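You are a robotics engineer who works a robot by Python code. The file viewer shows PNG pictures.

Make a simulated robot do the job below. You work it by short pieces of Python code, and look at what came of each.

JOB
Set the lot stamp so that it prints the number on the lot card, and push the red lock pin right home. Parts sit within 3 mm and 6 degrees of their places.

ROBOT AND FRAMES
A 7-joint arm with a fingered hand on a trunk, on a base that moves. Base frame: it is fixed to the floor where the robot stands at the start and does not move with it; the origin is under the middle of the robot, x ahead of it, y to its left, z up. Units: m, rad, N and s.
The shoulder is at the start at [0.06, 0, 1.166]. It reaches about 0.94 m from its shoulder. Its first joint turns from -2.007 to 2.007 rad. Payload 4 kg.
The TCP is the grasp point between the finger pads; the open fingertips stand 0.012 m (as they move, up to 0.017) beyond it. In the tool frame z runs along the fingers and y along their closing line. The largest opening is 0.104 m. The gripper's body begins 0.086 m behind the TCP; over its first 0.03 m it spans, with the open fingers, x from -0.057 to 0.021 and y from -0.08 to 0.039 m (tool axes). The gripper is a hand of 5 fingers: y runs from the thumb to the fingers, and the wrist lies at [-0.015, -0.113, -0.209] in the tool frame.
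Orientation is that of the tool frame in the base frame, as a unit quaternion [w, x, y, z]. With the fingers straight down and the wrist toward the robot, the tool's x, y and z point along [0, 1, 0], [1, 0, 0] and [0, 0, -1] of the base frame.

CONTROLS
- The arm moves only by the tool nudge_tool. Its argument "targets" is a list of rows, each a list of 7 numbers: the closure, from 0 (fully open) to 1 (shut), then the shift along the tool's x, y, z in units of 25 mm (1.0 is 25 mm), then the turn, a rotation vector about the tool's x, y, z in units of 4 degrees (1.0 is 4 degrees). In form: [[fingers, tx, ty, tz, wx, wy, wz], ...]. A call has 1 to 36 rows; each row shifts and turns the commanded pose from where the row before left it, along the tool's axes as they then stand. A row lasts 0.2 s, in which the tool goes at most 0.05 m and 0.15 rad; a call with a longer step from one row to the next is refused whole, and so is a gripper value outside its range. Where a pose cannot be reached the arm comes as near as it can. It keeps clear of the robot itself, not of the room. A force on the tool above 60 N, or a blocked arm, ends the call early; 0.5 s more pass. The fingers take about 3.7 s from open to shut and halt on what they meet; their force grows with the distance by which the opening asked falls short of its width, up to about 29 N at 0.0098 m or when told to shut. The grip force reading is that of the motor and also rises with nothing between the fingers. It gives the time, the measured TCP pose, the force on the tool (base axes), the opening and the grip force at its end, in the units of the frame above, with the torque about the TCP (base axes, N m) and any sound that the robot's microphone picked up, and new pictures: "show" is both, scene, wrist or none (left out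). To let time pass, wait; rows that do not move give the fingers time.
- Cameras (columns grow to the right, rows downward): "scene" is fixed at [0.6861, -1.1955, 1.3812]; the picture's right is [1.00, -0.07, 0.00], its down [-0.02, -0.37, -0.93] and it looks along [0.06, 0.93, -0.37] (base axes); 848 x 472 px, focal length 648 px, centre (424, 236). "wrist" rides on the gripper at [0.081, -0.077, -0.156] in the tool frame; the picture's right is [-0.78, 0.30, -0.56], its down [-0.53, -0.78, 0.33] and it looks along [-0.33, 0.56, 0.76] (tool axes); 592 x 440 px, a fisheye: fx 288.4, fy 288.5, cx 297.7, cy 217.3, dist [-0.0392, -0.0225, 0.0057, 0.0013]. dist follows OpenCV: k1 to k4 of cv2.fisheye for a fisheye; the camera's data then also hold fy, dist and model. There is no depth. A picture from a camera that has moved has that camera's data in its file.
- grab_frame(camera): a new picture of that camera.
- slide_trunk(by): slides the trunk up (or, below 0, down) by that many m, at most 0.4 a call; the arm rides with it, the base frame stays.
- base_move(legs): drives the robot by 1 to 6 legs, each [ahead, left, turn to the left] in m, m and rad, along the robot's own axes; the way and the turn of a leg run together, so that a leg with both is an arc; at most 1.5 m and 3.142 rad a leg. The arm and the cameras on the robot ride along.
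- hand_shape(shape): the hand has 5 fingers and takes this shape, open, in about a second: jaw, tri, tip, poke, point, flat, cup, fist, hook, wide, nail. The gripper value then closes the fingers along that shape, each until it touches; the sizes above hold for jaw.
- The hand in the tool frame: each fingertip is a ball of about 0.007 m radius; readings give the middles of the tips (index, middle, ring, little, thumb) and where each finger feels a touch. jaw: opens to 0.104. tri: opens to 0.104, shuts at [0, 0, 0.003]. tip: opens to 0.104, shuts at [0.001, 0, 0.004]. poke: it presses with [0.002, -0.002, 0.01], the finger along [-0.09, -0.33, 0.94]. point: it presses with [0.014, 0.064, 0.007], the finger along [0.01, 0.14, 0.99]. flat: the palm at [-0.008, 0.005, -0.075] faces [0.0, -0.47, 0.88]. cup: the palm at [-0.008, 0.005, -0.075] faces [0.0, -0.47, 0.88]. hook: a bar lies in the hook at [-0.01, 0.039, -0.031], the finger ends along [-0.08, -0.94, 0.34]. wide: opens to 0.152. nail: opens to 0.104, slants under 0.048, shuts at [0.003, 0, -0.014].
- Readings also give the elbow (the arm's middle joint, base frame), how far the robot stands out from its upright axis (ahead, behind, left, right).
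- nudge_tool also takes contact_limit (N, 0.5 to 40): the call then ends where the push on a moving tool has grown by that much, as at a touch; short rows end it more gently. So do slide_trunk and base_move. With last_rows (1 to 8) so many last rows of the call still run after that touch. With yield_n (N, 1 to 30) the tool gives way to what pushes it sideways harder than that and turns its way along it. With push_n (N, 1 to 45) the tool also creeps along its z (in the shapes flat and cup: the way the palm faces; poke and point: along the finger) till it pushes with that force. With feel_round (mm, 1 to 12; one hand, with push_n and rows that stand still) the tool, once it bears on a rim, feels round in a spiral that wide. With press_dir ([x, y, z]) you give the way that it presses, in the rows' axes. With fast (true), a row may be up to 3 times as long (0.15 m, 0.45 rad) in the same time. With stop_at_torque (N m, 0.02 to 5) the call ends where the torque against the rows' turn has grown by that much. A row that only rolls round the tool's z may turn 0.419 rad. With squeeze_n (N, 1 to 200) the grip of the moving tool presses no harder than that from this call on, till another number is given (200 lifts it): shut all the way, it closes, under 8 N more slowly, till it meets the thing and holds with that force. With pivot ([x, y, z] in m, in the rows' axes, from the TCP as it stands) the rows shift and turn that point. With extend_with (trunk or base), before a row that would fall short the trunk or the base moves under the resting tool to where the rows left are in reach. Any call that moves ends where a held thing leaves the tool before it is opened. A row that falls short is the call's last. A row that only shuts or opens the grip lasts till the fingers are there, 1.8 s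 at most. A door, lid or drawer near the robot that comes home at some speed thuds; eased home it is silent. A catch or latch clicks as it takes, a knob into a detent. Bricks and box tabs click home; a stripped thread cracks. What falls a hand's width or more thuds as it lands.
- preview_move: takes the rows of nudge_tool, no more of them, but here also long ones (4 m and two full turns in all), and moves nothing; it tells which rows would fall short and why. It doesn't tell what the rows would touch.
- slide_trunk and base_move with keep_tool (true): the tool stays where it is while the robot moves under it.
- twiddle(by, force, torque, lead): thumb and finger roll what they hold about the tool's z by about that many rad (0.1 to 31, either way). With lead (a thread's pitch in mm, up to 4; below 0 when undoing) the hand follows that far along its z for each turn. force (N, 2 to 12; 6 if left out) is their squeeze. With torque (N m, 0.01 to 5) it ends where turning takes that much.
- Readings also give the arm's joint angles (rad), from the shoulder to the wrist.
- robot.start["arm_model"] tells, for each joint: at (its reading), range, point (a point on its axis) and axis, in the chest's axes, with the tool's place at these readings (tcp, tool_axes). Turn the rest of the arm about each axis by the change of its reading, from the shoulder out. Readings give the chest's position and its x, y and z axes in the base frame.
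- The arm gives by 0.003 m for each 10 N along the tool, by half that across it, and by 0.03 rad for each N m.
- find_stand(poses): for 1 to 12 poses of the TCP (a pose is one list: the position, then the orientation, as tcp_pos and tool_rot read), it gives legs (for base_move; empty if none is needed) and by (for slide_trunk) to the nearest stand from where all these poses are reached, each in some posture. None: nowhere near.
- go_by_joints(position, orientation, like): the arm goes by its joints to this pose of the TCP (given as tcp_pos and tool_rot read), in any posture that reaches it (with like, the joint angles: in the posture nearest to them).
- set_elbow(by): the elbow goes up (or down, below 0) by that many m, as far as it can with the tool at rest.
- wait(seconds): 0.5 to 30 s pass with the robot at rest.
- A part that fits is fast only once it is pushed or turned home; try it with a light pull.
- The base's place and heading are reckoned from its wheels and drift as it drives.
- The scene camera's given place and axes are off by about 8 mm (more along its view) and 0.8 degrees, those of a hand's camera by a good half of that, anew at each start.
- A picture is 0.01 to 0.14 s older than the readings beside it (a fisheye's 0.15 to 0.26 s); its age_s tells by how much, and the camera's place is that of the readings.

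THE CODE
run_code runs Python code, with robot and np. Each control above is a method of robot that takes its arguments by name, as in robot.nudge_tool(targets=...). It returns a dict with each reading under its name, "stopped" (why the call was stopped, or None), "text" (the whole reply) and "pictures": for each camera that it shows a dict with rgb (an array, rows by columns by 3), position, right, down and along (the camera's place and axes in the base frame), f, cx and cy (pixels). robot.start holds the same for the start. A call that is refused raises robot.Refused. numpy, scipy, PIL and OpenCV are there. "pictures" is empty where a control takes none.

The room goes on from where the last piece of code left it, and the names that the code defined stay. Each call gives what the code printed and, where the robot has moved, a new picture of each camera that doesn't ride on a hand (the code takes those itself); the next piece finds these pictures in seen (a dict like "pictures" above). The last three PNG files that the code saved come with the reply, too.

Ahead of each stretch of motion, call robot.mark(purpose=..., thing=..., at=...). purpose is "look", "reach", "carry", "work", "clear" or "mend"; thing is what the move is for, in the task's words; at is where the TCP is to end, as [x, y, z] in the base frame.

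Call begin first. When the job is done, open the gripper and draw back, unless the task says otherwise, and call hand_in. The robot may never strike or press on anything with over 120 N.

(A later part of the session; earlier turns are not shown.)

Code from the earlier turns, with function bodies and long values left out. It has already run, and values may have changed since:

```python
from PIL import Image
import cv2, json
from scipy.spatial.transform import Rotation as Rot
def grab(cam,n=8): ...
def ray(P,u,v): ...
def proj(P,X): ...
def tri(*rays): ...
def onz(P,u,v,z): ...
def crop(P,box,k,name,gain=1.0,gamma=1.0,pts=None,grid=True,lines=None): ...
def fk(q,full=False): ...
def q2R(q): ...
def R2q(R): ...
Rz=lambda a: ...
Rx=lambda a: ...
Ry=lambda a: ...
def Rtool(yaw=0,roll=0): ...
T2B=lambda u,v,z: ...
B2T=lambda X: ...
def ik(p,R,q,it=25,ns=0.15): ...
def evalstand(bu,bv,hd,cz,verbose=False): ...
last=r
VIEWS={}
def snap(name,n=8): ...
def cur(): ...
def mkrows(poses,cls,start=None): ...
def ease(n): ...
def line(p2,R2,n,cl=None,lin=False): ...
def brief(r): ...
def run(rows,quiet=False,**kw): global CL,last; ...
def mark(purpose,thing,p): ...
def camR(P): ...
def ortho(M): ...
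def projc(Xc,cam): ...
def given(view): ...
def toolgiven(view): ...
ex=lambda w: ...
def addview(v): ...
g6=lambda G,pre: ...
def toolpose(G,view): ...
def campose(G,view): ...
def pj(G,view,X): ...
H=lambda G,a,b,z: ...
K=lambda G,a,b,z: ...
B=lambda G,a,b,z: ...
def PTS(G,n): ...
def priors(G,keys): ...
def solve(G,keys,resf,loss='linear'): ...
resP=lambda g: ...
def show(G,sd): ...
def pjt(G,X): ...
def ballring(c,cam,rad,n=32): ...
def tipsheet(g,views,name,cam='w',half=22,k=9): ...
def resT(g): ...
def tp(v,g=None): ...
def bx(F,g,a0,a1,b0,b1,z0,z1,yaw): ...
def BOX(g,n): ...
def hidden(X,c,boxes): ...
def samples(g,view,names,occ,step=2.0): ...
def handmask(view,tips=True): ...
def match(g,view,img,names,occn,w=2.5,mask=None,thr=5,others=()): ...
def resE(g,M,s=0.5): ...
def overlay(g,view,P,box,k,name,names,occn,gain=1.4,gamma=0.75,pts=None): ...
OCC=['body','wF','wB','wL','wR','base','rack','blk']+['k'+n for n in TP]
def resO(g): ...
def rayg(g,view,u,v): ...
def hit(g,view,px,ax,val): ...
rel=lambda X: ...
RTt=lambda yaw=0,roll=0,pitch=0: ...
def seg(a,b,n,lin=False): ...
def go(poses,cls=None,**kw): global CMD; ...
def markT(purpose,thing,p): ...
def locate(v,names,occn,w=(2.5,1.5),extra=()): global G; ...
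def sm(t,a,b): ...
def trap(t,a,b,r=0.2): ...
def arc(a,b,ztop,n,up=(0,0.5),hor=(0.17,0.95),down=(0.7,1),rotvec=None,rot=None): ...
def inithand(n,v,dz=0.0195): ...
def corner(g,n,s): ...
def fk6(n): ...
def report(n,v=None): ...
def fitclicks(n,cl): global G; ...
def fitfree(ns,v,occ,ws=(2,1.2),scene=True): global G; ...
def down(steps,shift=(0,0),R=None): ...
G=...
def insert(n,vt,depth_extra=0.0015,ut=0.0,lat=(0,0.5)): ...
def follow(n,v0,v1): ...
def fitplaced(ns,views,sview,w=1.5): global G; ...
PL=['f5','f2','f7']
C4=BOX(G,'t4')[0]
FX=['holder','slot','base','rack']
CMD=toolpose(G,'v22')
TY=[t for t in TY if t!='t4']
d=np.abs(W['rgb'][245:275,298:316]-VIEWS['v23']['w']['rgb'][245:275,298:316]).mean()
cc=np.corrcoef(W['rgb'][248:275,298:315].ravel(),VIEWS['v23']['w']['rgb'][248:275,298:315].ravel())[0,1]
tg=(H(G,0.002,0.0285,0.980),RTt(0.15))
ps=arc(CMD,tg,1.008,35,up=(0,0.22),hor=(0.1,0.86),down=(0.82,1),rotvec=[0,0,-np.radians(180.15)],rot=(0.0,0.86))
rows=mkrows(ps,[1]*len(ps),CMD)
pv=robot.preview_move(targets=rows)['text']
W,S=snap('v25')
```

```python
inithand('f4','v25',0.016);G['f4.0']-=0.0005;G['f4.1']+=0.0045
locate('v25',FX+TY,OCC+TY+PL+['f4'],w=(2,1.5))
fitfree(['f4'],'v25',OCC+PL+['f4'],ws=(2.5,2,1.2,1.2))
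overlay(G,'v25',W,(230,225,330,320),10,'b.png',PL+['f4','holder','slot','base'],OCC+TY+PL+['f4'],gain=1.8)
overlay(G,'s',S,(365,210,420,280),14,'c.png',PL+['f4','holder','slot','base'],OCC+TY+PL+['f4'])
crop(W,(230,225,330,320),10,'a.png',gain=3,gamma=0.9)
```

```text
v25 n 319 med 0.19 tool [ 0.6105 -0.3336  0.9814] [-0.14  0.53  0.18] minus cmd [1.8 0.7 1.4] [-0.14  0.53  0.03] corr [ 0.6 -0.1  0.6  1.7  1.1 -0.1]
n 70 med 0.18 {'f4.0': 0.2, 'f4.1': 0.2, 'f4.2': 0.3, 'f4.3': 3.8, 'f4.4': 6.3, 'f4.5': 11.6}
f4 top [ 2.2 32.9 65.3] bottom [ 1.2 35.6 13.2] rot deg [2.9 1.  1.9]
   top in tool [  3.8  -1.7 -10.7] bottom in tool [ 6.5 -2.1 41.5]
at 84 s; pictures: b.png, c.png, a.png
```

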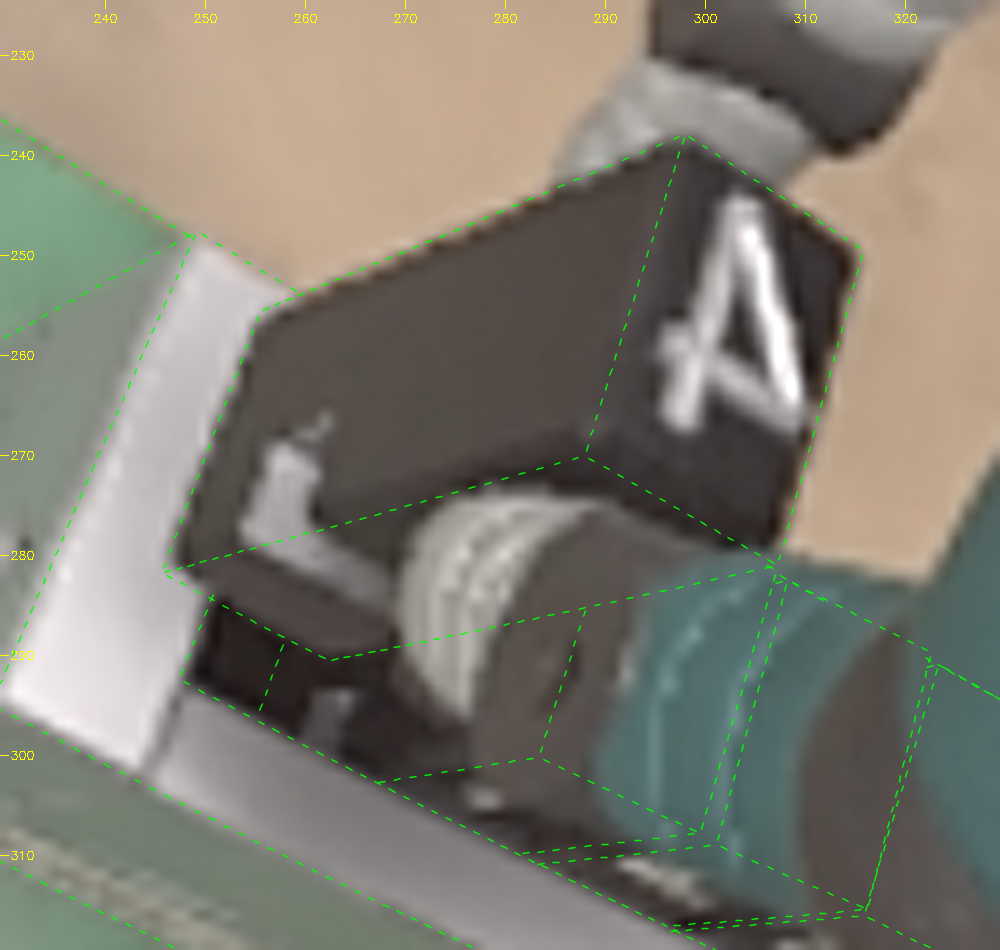

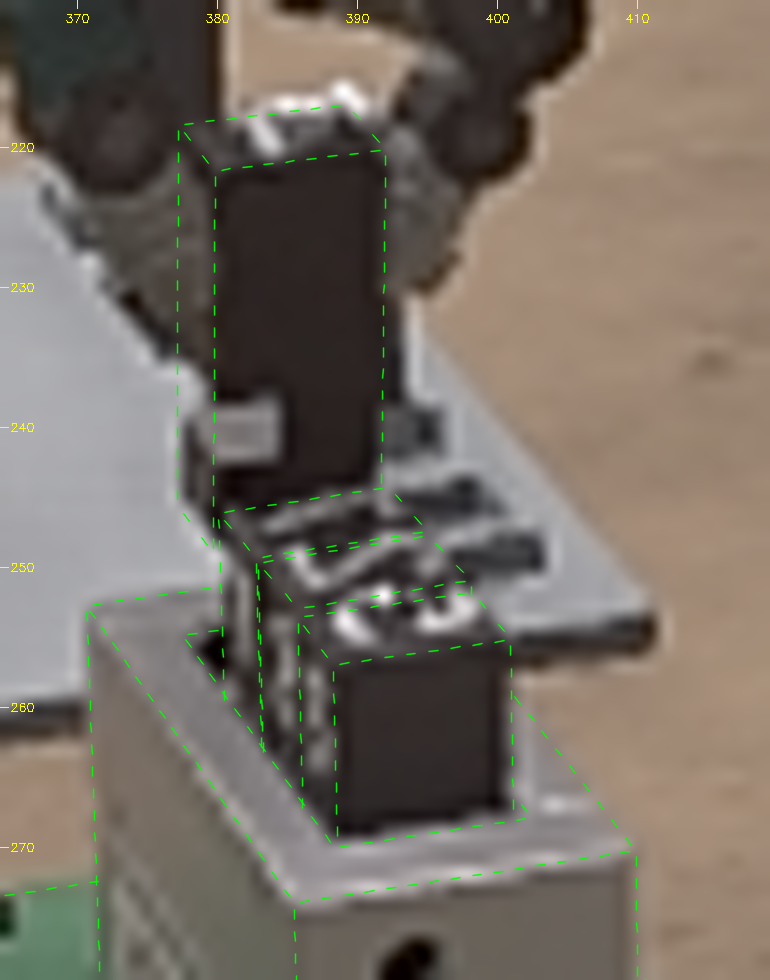

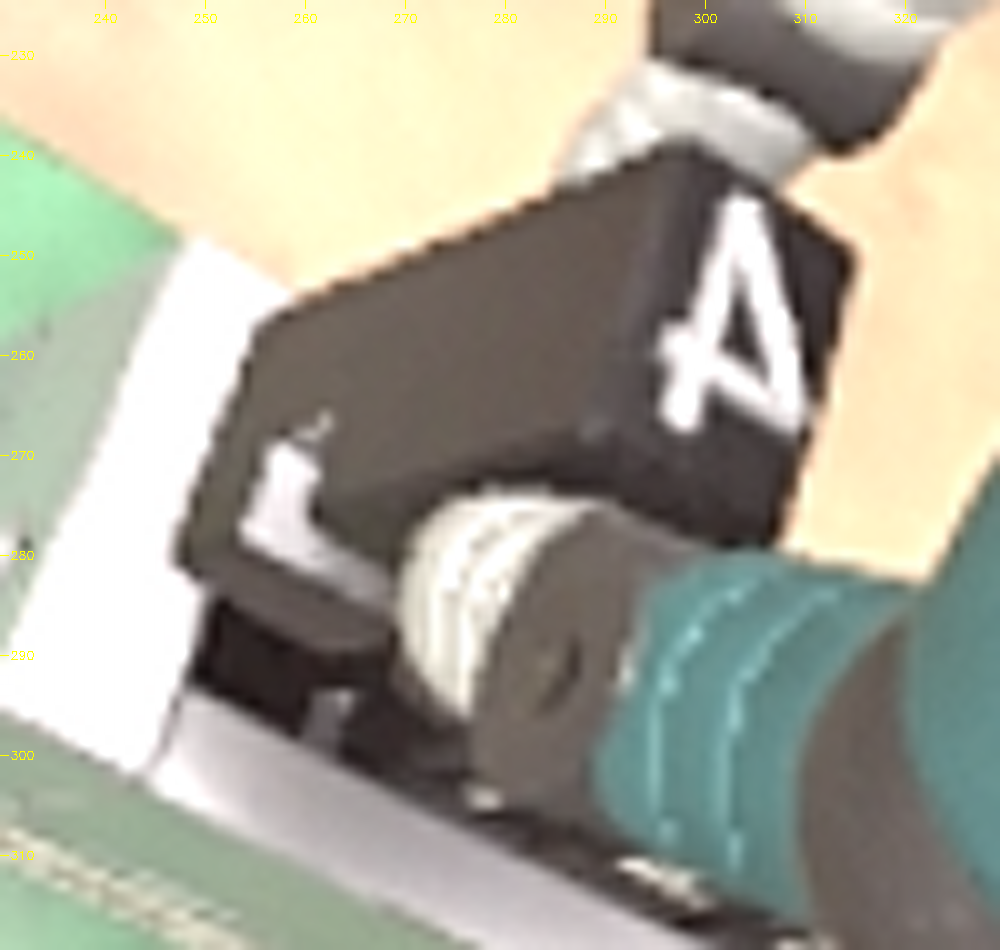

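```python
def bring(n,v,bt,dR):
    C,R,hs=BOX(G,n);b=C-R[:,2]*hs[2];p,Rt=toolpose(G,v)
    pn=bt+dR@(p-b);return (CMD[0]+pn-p,dR@CMD[1])
tg=bring('f4','v25',H(G,-0.0003,0.0245,G['ht']+0.0045),ex(np.radians([-2.7,-0.7,-0.5])))
go(seg(CMD,tg,5))
W,S=snap('v26');addview('v26')
follow('f4','v25','v26')
locate('v26',FX+TY,OCC+TY+PL+['f4'],w=(2.5,2,1.5));follow('f4','v25','v26');report('f4')
fitfree(['f4'],'v26',OCC+PL+['f4'],ws=(2.5,2,1.2))
overlay(G,'v26',W,(230,225,330,320),10,'b.png',PL+['f4','holder','slot','base'],OCC+TY+PL+['f4'],gain=1.8)
overlay(G,'s',S,(365,210,420,280),14,'c.png',PL+['f4','holder','slot','base'],OCC+TY+PL+['f4'])
```

```text
t 85.7 uvz [ 0.608  -0.3437  0.9725] rot [-2.77 -0.52 -0.33] F [-0.4 -0.9 -1.2] T [0.0, 0.0, -0.04] open 0.0154 gf 17.9 stop None
   q [-0.62, 0.473, -0.773, 2.325, 2.231, 0.354, -2.166] tips [0.0055, 0.0141, 0.0039] [0.0044, -0.0159, 0.0027] chest [0.2366, -0.269, 1.166]
   > touch: [[0.0054, 0.0094, 0.0038], -, -, -, [0.0031, -0.012, 0.0029]]
   > joints allow a turn about the tool's z of: [5.934, -4.014]
v26 n 324 med 0.2 tool [ 0.6094 -0.3419  0.9727] [-2.62 -0.4  -0.21] minus cmd [2.8 1.4 1.1] [0.08 0.3  0.13] corr [0.1 1.  0.7 1.6 4.3 1.4]
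f4 top [-0.4 15.9 47.2] bottom [ 0.6 13.9 -4.9] rot deg [-2.2 -1.   1.1]
n 28 med 0.21 {'f4.0': 0.3, 'f4.1': 0.4, 'f4.2': 0.7, 'f4.3': 5.1, 'f4.4': 9.3, 'f4.5': 22.5}
f4 top [-2.3 17.3 51.1] bottom [-1.3 14.  -1. ] rot deg [-3.6 -1.2  0.4]
   top in tool [-3.8 -4.9 -5. ] bottom in tool [-4.7 -4.2 47.2]
at 86 s; pictures: scene, b.png, c.png
```

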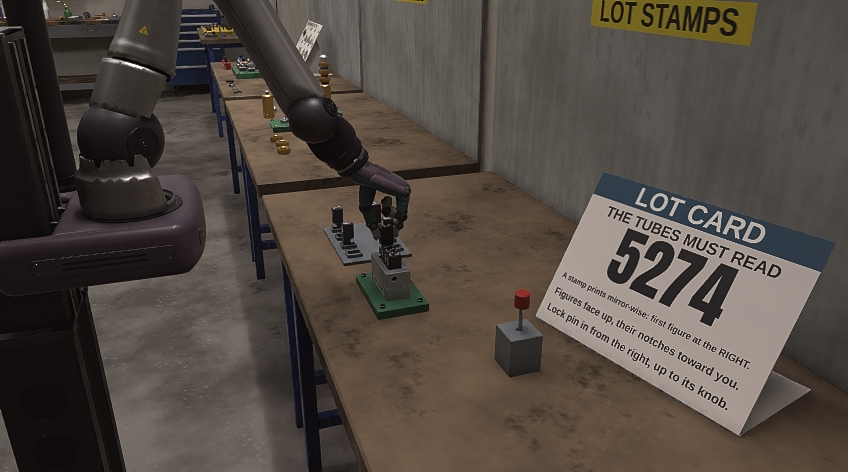

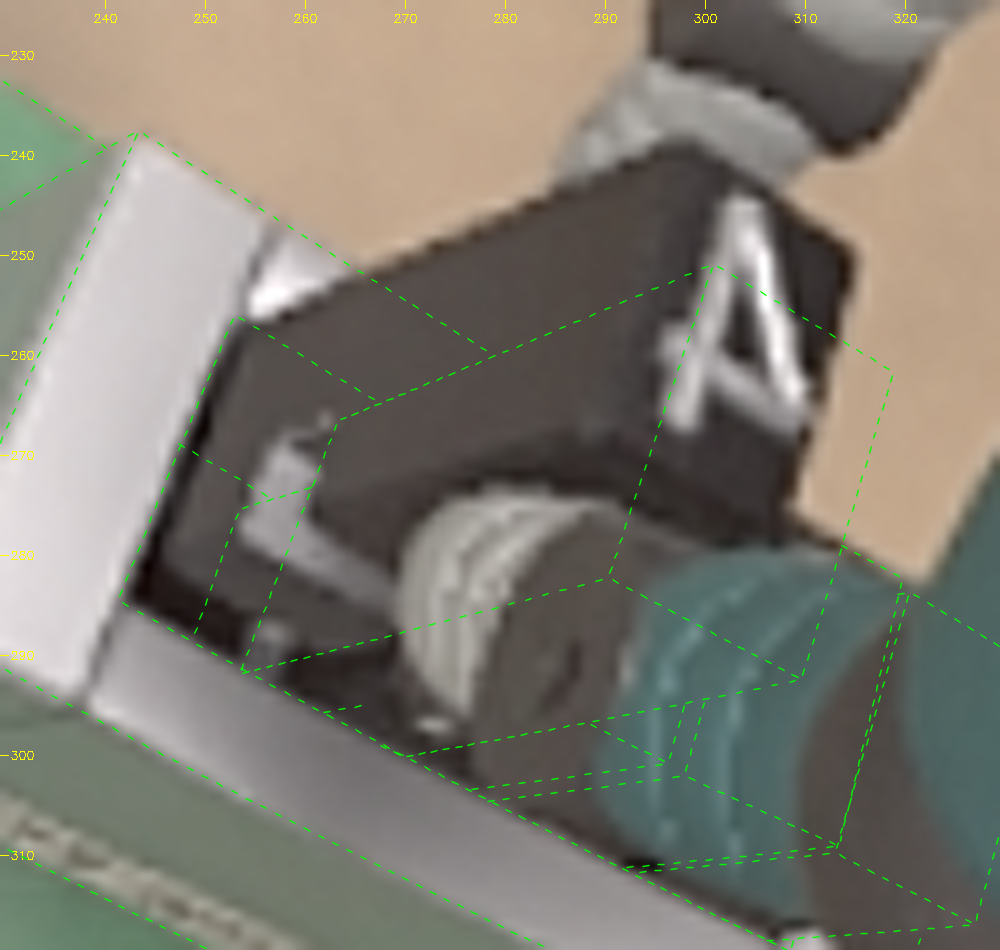

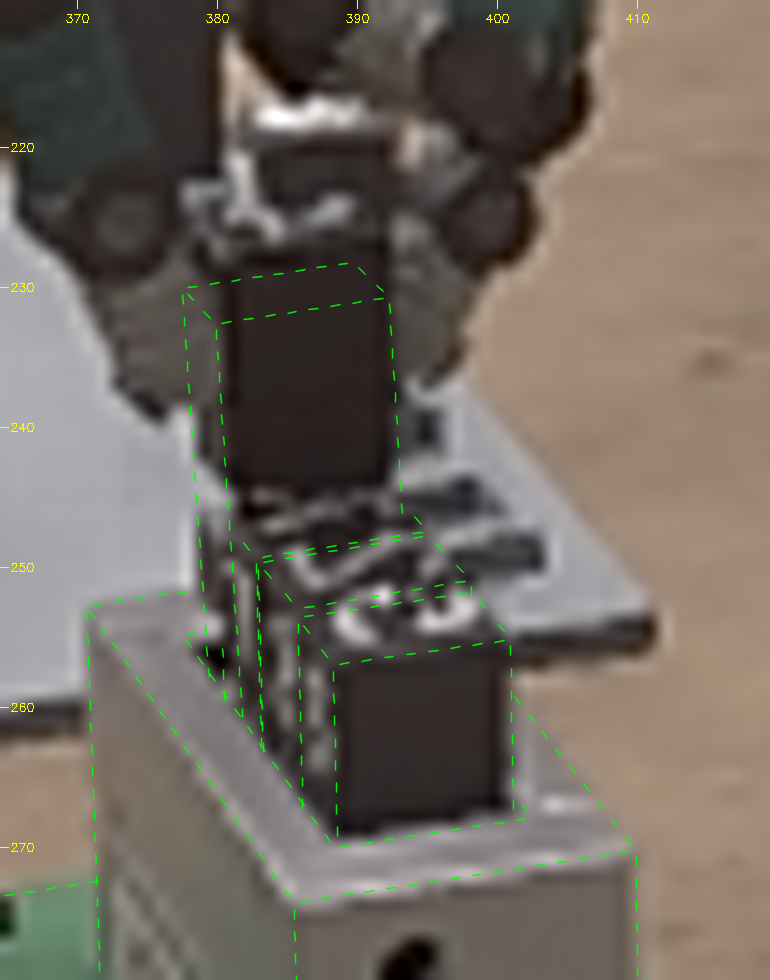

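```python
def setf4(v):
    p,R=toolpose(G,v);R25=toolpose(G,'v25')[1]
    for i,x in enumerate(np.r_[p+R@np.array([5.15,-1.9,15.4])/1000,Rot.from_matrix(R@R25.T@ex(np.radians([2.9,1,1.9]))).as_rotvec()]): G['f4.%d'%i]=float(x)
setf4('v26');locate('v26',FX+TY,OCC+TY+PL+['f4'],w=(2,1.5));setf4('v26');report('f4')
fitfree(['f4'],'v26',OCC+PL+['f4'],ws=(1.5,1.2))
overlay(G,'v26',W,(230,225,330,320),10,'b.png',PL+['f4','holder','slot','base'],OCC+TY+PL+['f4'],gain=1.8)
overlay(G,'s',S,(365,210,420,280),14,'c.png',PL+['f4','holder','slot','base'],OCC+TY+PL+['f4'])
overlay(G,'v26',W,(0,60,340,380),3,'a.png',PL+['f4']+FX+TY,OCC+TY+PL+['f4'],gain=1.3)
```

```text
v26 n 325 med 0.19 tool [ 0.6094 -0.3419  0.9728] [-2.62 -0.38 -0.21] minus cmd [2.8 1.5 1.2] [0.08 0.32 0.13] corr [0.1 1.  0.8 1.6 4.6 1.3]
f4 top [ 0.9 25.1 56.6] bottom [ 0.8 25.5  4.3] rot deg [0.4 0.1 1.5]
n 74 med 0.24 {'f4.0': 0.2, 'f4.1': 0.2, 'f4.2': 0.3, 'f4.3': 4.4, 'f4.4': 6.7, 'f4.5': 13.6}
f4 top [ 0.5 25.5 57.1] bottom [ 0.6 25.8  4.9] rot deg [ 0.3 -0.2  1.8]
   top in tool [  4.1  -2.1 -11.3] bottom in tool [ 6.8 -2.3 40.9]
at 86 s; pictures: b.png, c.png, a.png
```

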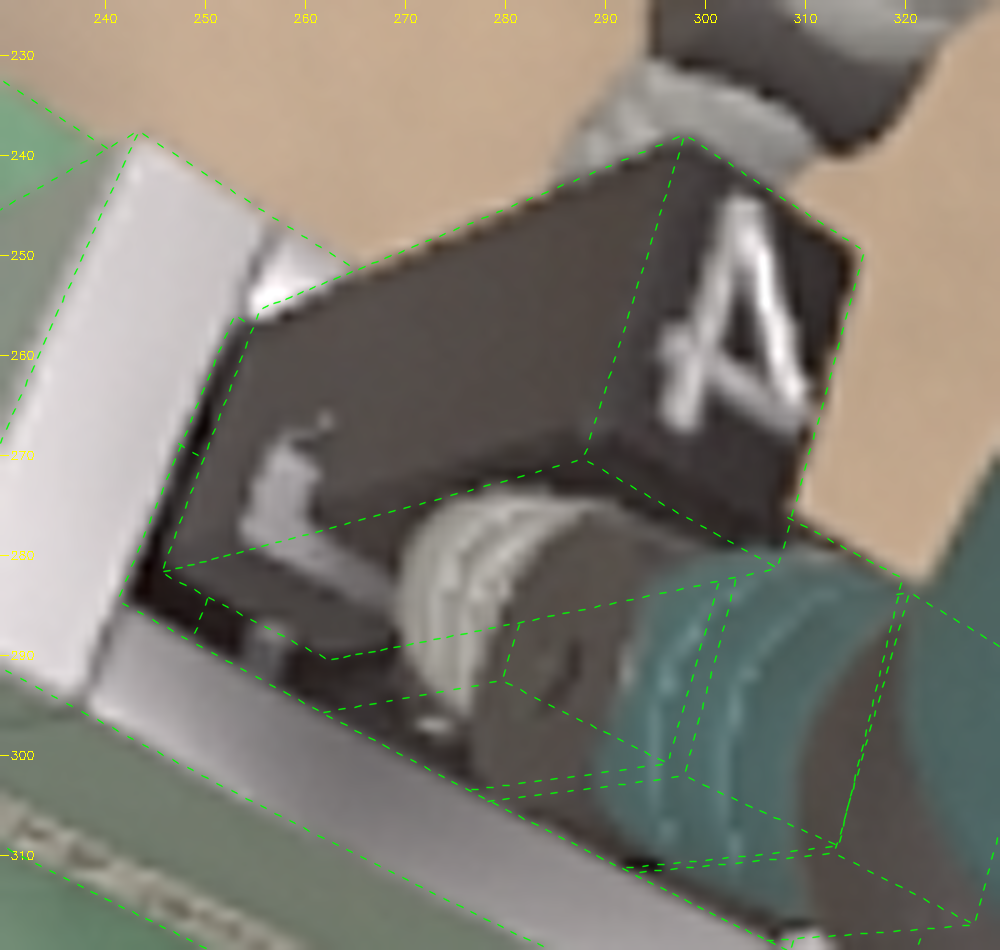

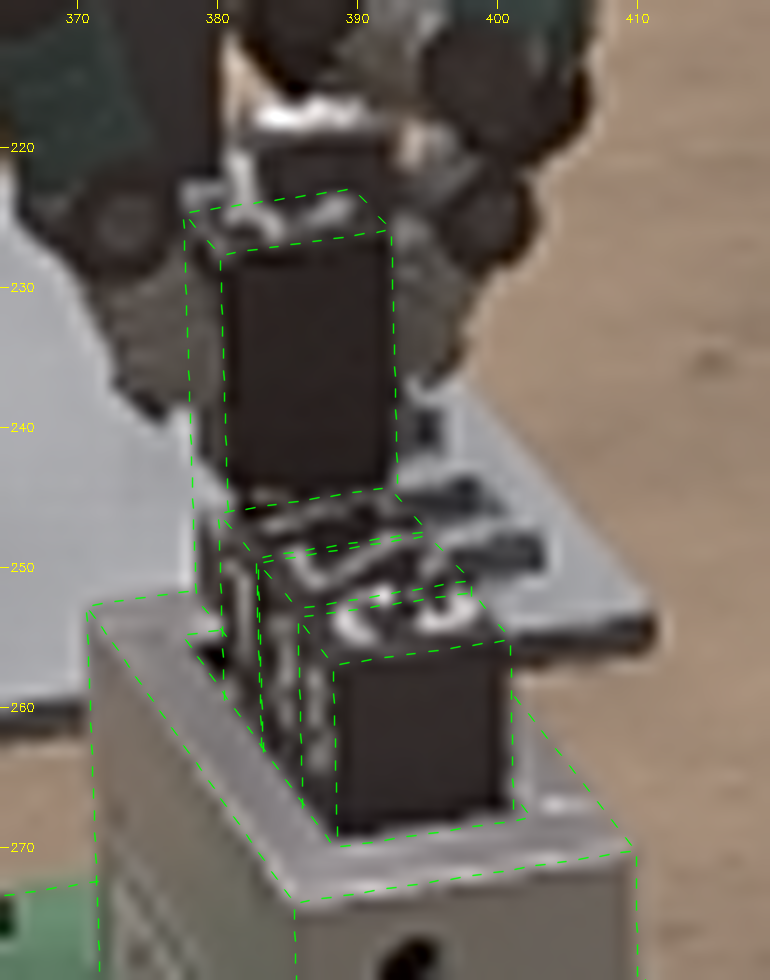

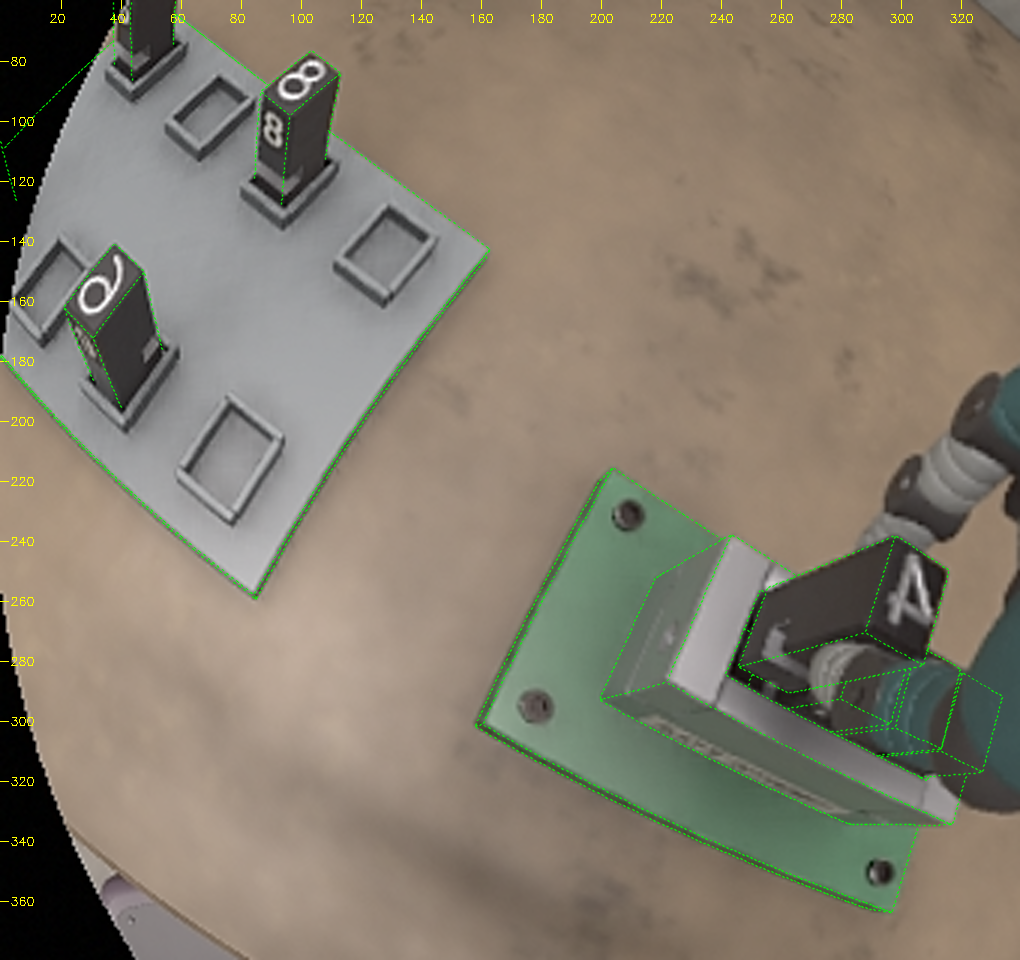

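```python
ps=insert('f4',0.0239,ut=-0.0003,lat=(0,0.01))
ps=[(ps[0][0]+[0,0,0.0015],ps[0][1])]+ps
r=go(ps,contact_limit=3)
W,S=snap('v27');addview('v27')
locate('v27',FX+TY,OCC+TY+PL+['f4']);setf4('v27');report('f4')
fitfree(['f4'],'v27',OCC+PL+['f4'])
overlay(G,'v27',W,(230,215,340,320),9,'a.png',PL+['f4','holder','slot','base'],OCC+TY+PL+['f4'],gain=1.8)
overlay(G,'s',S,(365,220,420,285),15,'b.png',PL+['f4','holder','slot','base'],OCC+TY+PL+['f4'])
```

```text
depth 0.03351770190820613
du,dv -0.0009888849238725017 -0.0017926367718904546 15
t 89.2 uvz [ 0.6087 -0.3424  0.9405] rot [-2.68 -0.45 -0.01] F [-0.5  2.1  0.1] T [-0.01, 0.06, 0.13] open 0.0146 gf 18.4 stop stopped in row 15: the force on the tool changed by as much as was asked; the commanded pose now lies on the row's line, as far along as the tool got
   q [-0.634, 0.632, -0.792, 2.325, 2.36, 0.492, -2.222] tips [0.0009, 0.013, 0.0034] [0.0048, -0.0164, 0.0027] chest [0.2363, -0.2685, 1.166]
   > touch: [[0.0008, 0.0086, 0.0036], -, -, -, [0.0043, -0.012, 0.0032]]
   > joints allow a turn about the tool's z of: [5.934, -4.014]
   > stopped in row 15: the force on the tool changed by as much as was asked; the commanded pose now lies on the row's line, as far along as the tool got
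CMD reset
v27 n 358 med 0.33 tool [ 0.6081 -0.3427  0.9403] [-2.69 -0.48  0.01] minus cmd [-0.6 -0.3 -0.2] [-0.01 -0.03  0.03] corr [-0.1 -0.7 -0.2  1.7  1.7 -1.3]
f4 top [-0.4 24.4 24. ] bottom [ -0.4  24.7 -28.2] rot deg [0.3 0.  1.8]
n 21 med 0.27 {'f4.0': 0.7, 'f4.1': 0.7, 'f4.2': 0.4, 'f4.3': 30.0, 'f4.4': 36.7, 'f4.5': 21.2}
f4 top [-1.6 25.3 24.9] bottom [  0.8  24.1 -27.3] rot deg [-1.4 -2.6 -1.4]
   top in tool [  4.7  -2.8 -11.6] bottom in tool [ 5.9 -0.9 40.6]
at 89 s; pictures: scene, a.png, b.png
```

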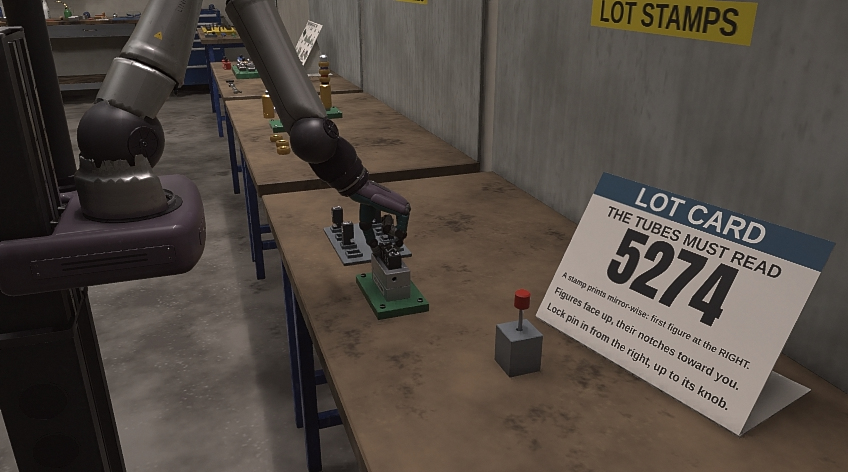

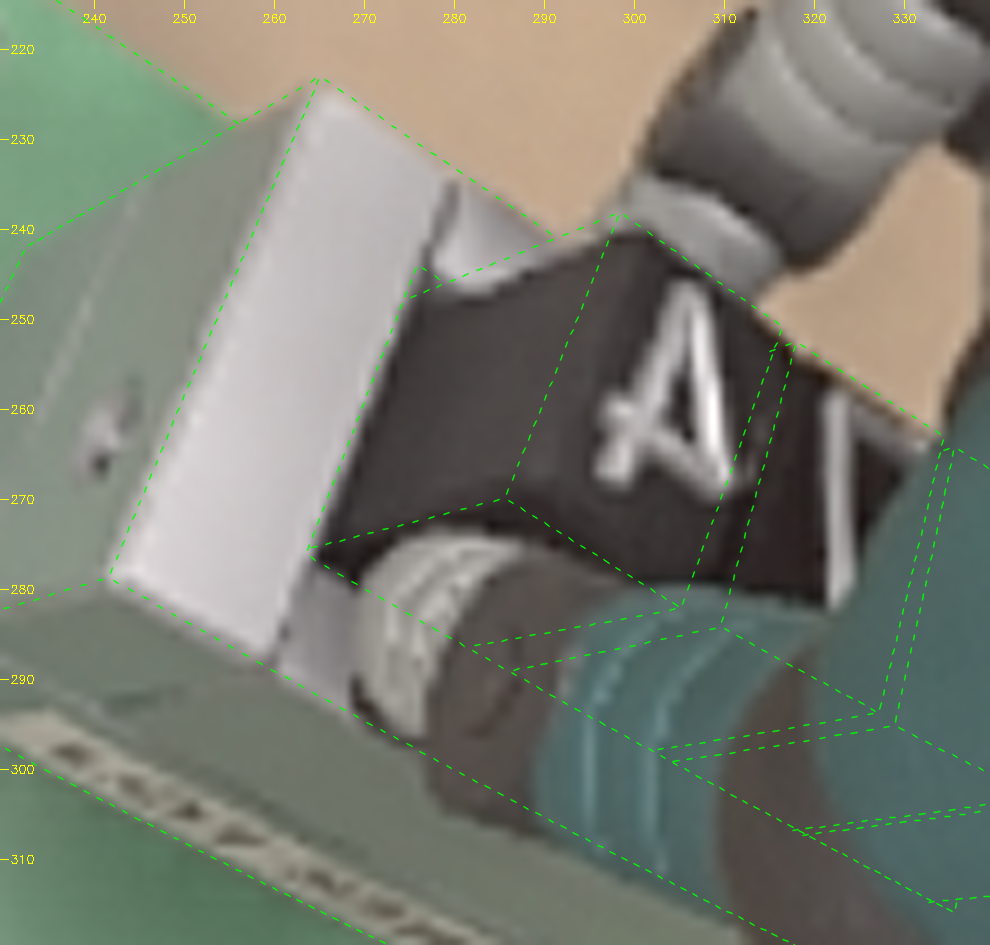

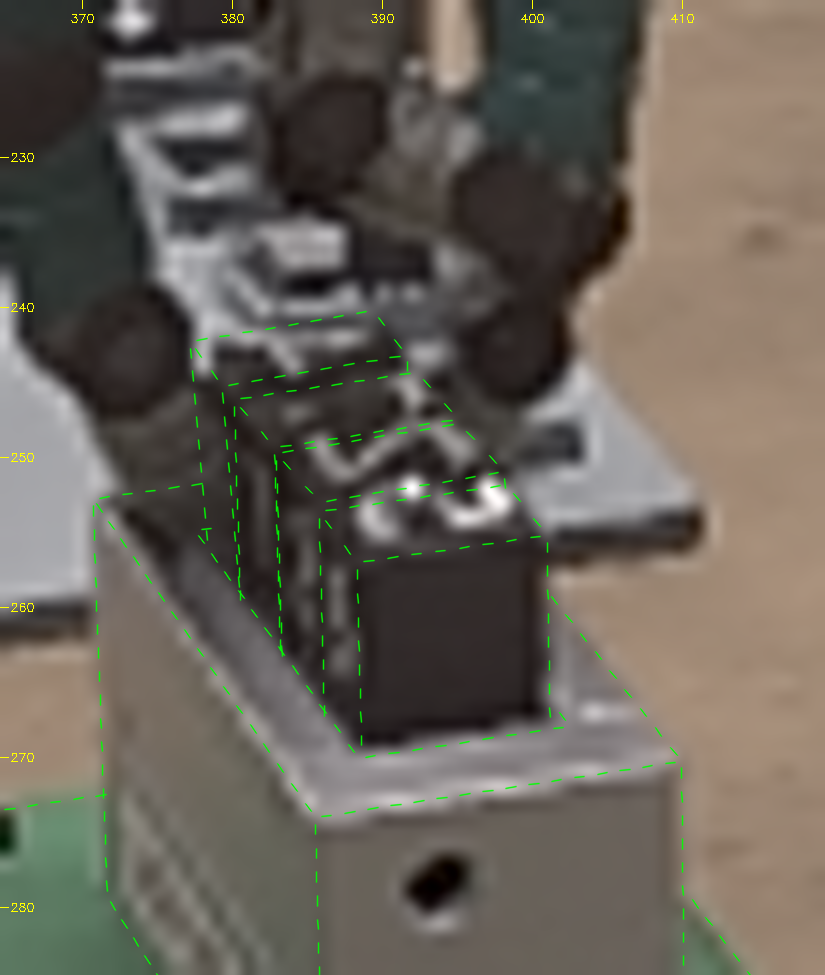

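```python
CMD=toolpose(G,'v27')
r=go([CMD,CMD,CMD],1,squeeze_n=5)
W,S=snap('v28');addview('v28')
locate('v28',FX+TY,OCC+TY+PL+['f4'])
overlay(G,'v28',W,(230,215,340,320),9,'a.png',PL+['f4','holder','slot','base'],OCC+TY+PL+['f4'],gain=1.8)
overlay(G,'s',S,(365,220,420,285),15,'b.png',PL+['f4','holder','slot','base'],OCC+TY+PL+['f4'])
def topview(v,z,name,ur=(-0.022,0.022),vr=(-0.04,0.04),res=0.00008,gain=2.0,marks=True):
    us=np.arange(ur[1],ur[0],-res);vs=np.arange(vr[1],vr[0],-res);A,Bv=np.meshgrid(us,vs,indexing='ij')
    X=np.stack([G['hu']+A-G['hy']*Bv,G['hv']+Bv+G['hy']*A,np.full_like(A,z)],-1).reshape(-1,3)
    px=pj(G,v,X).reshape(*A.shape,2).astype(np.float32)
    a=cv2.remap(VIEWS[v]['w']['rgb'].astype(np.float32),px[...,0],px[...,1],cv2.INTER_CUBIC)
    a=np.ascontiguousarray((np.clip(a/255*gain,0,1)**0.8*255).astype(np.uint8))
    if marks:
        for b in np.arange(-0.04,0.041,0.008): x=int((vr[1]-b)/res);cv2.line(a,(x,0),(x,a.shape[0]),(0,200,0),1);cv2.putText(a,'%d'%round(b*1000),(x+2,14),0,0.45,(255,0,0),1)
        for b in (-0.011,0,0.011): y=int((ur[1]-b)/res);cv2.line(a,(0,y),(a.shape[1],y),(0,200,0),1)
    if name: Image.fromarray(a).save(name)
    return a
Image.fromarray(np.vstack([topview('v26',G['ht']+0.057,None),topview('v27',G['ht']+0.024,None),topview('v28',G['ht']+0.024,None)])).save('c.png')
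```

```text
t 90.4 uvz [ 0.6076 -0.3445  0.9412] rot [-2.68 -0.45 -0.17] F [-0.3  3.3 -0.5] T [0.01, 0.0, 0.05] open 0.0166 gf 5.2 stop None
   q [-0.634, 0.632, -0.794, 2.325, 2.36, 0.494, -2.222] tips [0.0, 0.0137, 0.0032] [0.0027, -0.0176, 0.0034] chest [0.2366, -0.2682, 1.1665]
   > mean force: [-1.35, 3.41, -0.63]
   > touch: [[0.0001, 0.0095, 0.0046], -, -, -, [0.0029, -0.013, 0.003]]
   > joints allow a turn about the tool's z of: [5.934, -4.014]
v28 n 338 med 0.29 tool [ 0.6081 -0.3432  0.9409] [-2.73 -0.45 -0.17] minus cmd [ 0.  -0.6  0.6] [-0.04  0.03 -0.18] corr [ 0.8 -0.7 -1.1  0.1  3.5 -1.5]
at 90 s; pictures: scene, a.png, b.png, c.png
```

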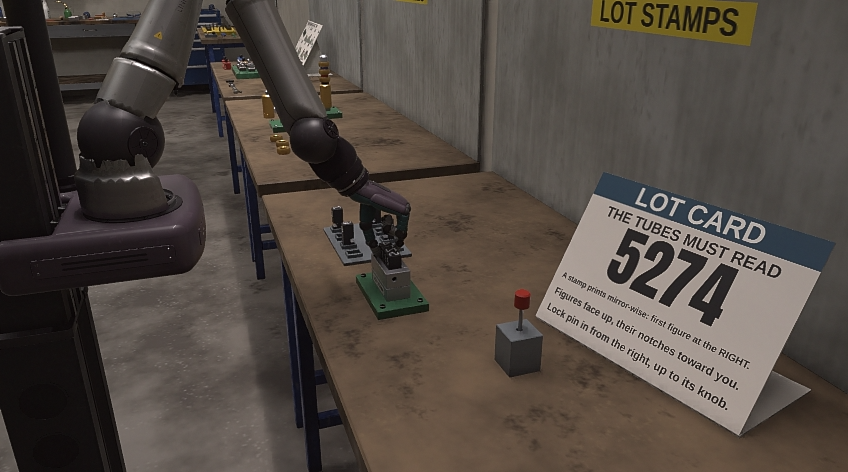

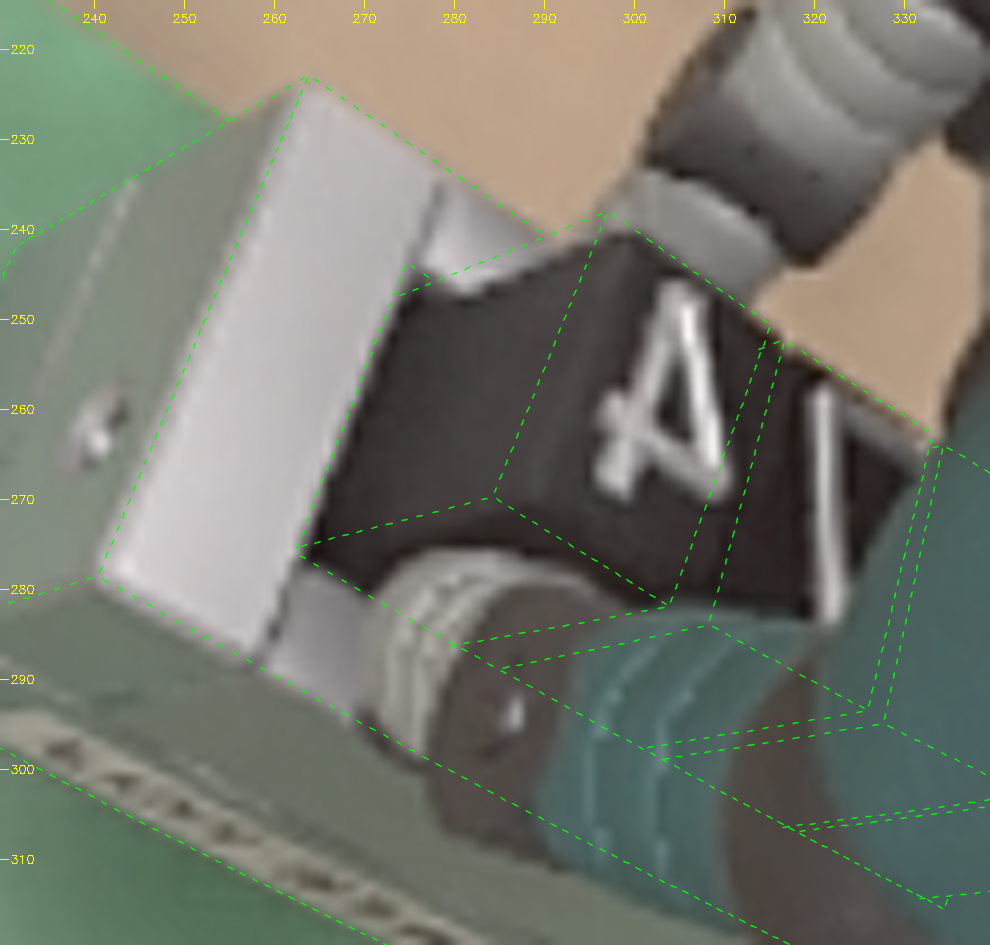

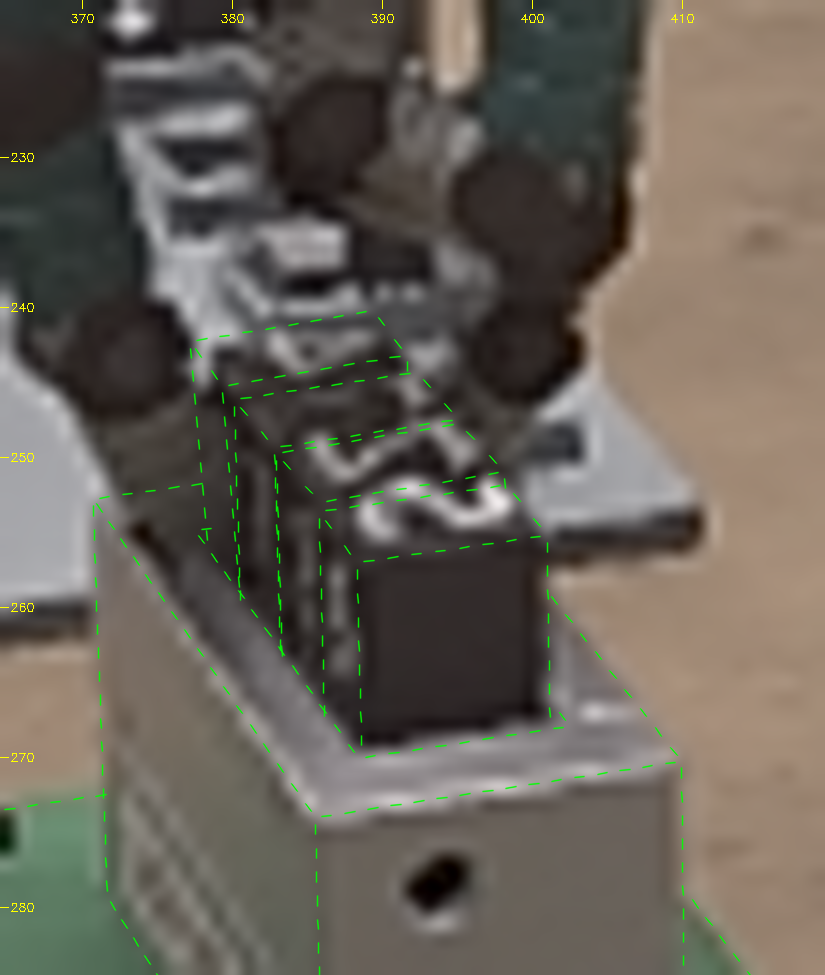

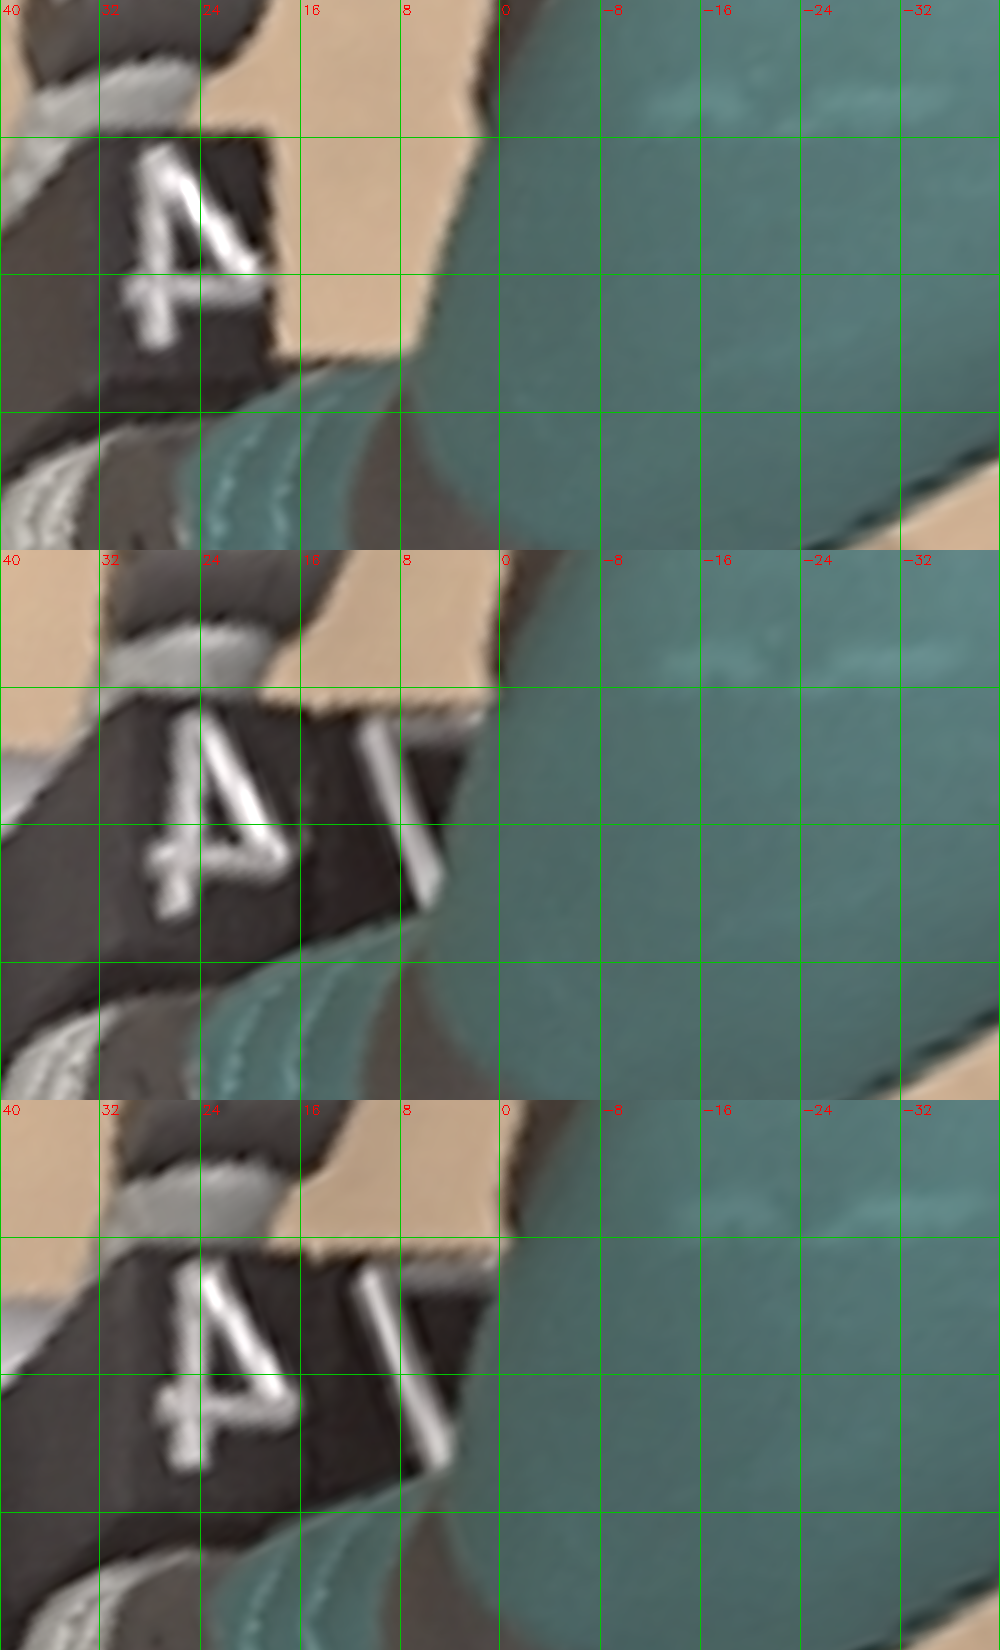

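```python
markT('clear','figure 4',CMD[0]+[0,0.0025,0.03])
tg=(CMD[0]+np.array([0,0.0026,0]),CMD[1])
r=go([tg,tg,tg],[1,1,0.6])
W,S=snap('v29');addview('v29')
PL=['f5','f2','f7','f4']
G['f4.0'],G['f4.1'],G['f4.2']=map(float,H(G,-0.0008,0.024,G['f2.2']));G['f4.5']=0.0;G['f4.3']=G['f4.4']=0.
locate('v29',FX+TY,OCC+TY+PL)
fitplaced(['f4'],['v29'],None)
overlay(G,'v29',W,(230,215,340,320),9,'a.png',PL+['holder','slot','base'],OCC+TY+PL,gain=1.8)
overlay(G,'s',S,(365,220,420,285),15,'b.png',PL+['holder','slot','base'],OCC+TY+PL)
Image.fromarray(np.vstack([topview('v20',G['ht']+0.024,None),topview('v29',G['ht']+0.024,None)])).save('c.png')
```

```text
t 92.5 uvz [ 0.6062 -0.3424  0.9408] rot [-2.79 -0.68 -0.17] F [-0.4  0.   0.3] T [0.01, 0.02, -0.02] open 0.0401 gf 0.0 stop None
   q [-0.642, 0.634, -0.796, 2.327, 2.37, 0.49, -2.224] tips [-0.0003, 0.0274, 0.0038] [-0.0003, -0.0291, 0.0034] chest [0.2367, -0.2687, 1.1665]
   > mean force: [-0.24, 0.15, -0.2]
   > joints allow a turn about the tool's z of: [5.934, -4.014]
v29 n 382 med 0.31 tool [ 0.6079 -0.3425  0.9403] [-2.78 -0.46 -0.26] minus cmd [-0.1 -2.4  0.1] [-0.09  0.02 -0.28] corr [ 0.9 -0.2 -0.5  0.6  2.5 -1.1]
f4 top [-1.5 23.2 24.9] bottom [ -1.5  23.2 -27.3] rot deg [0.  0.  0.6]
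at 92 s; pictures: scene, a.png, b.png, c.png
```

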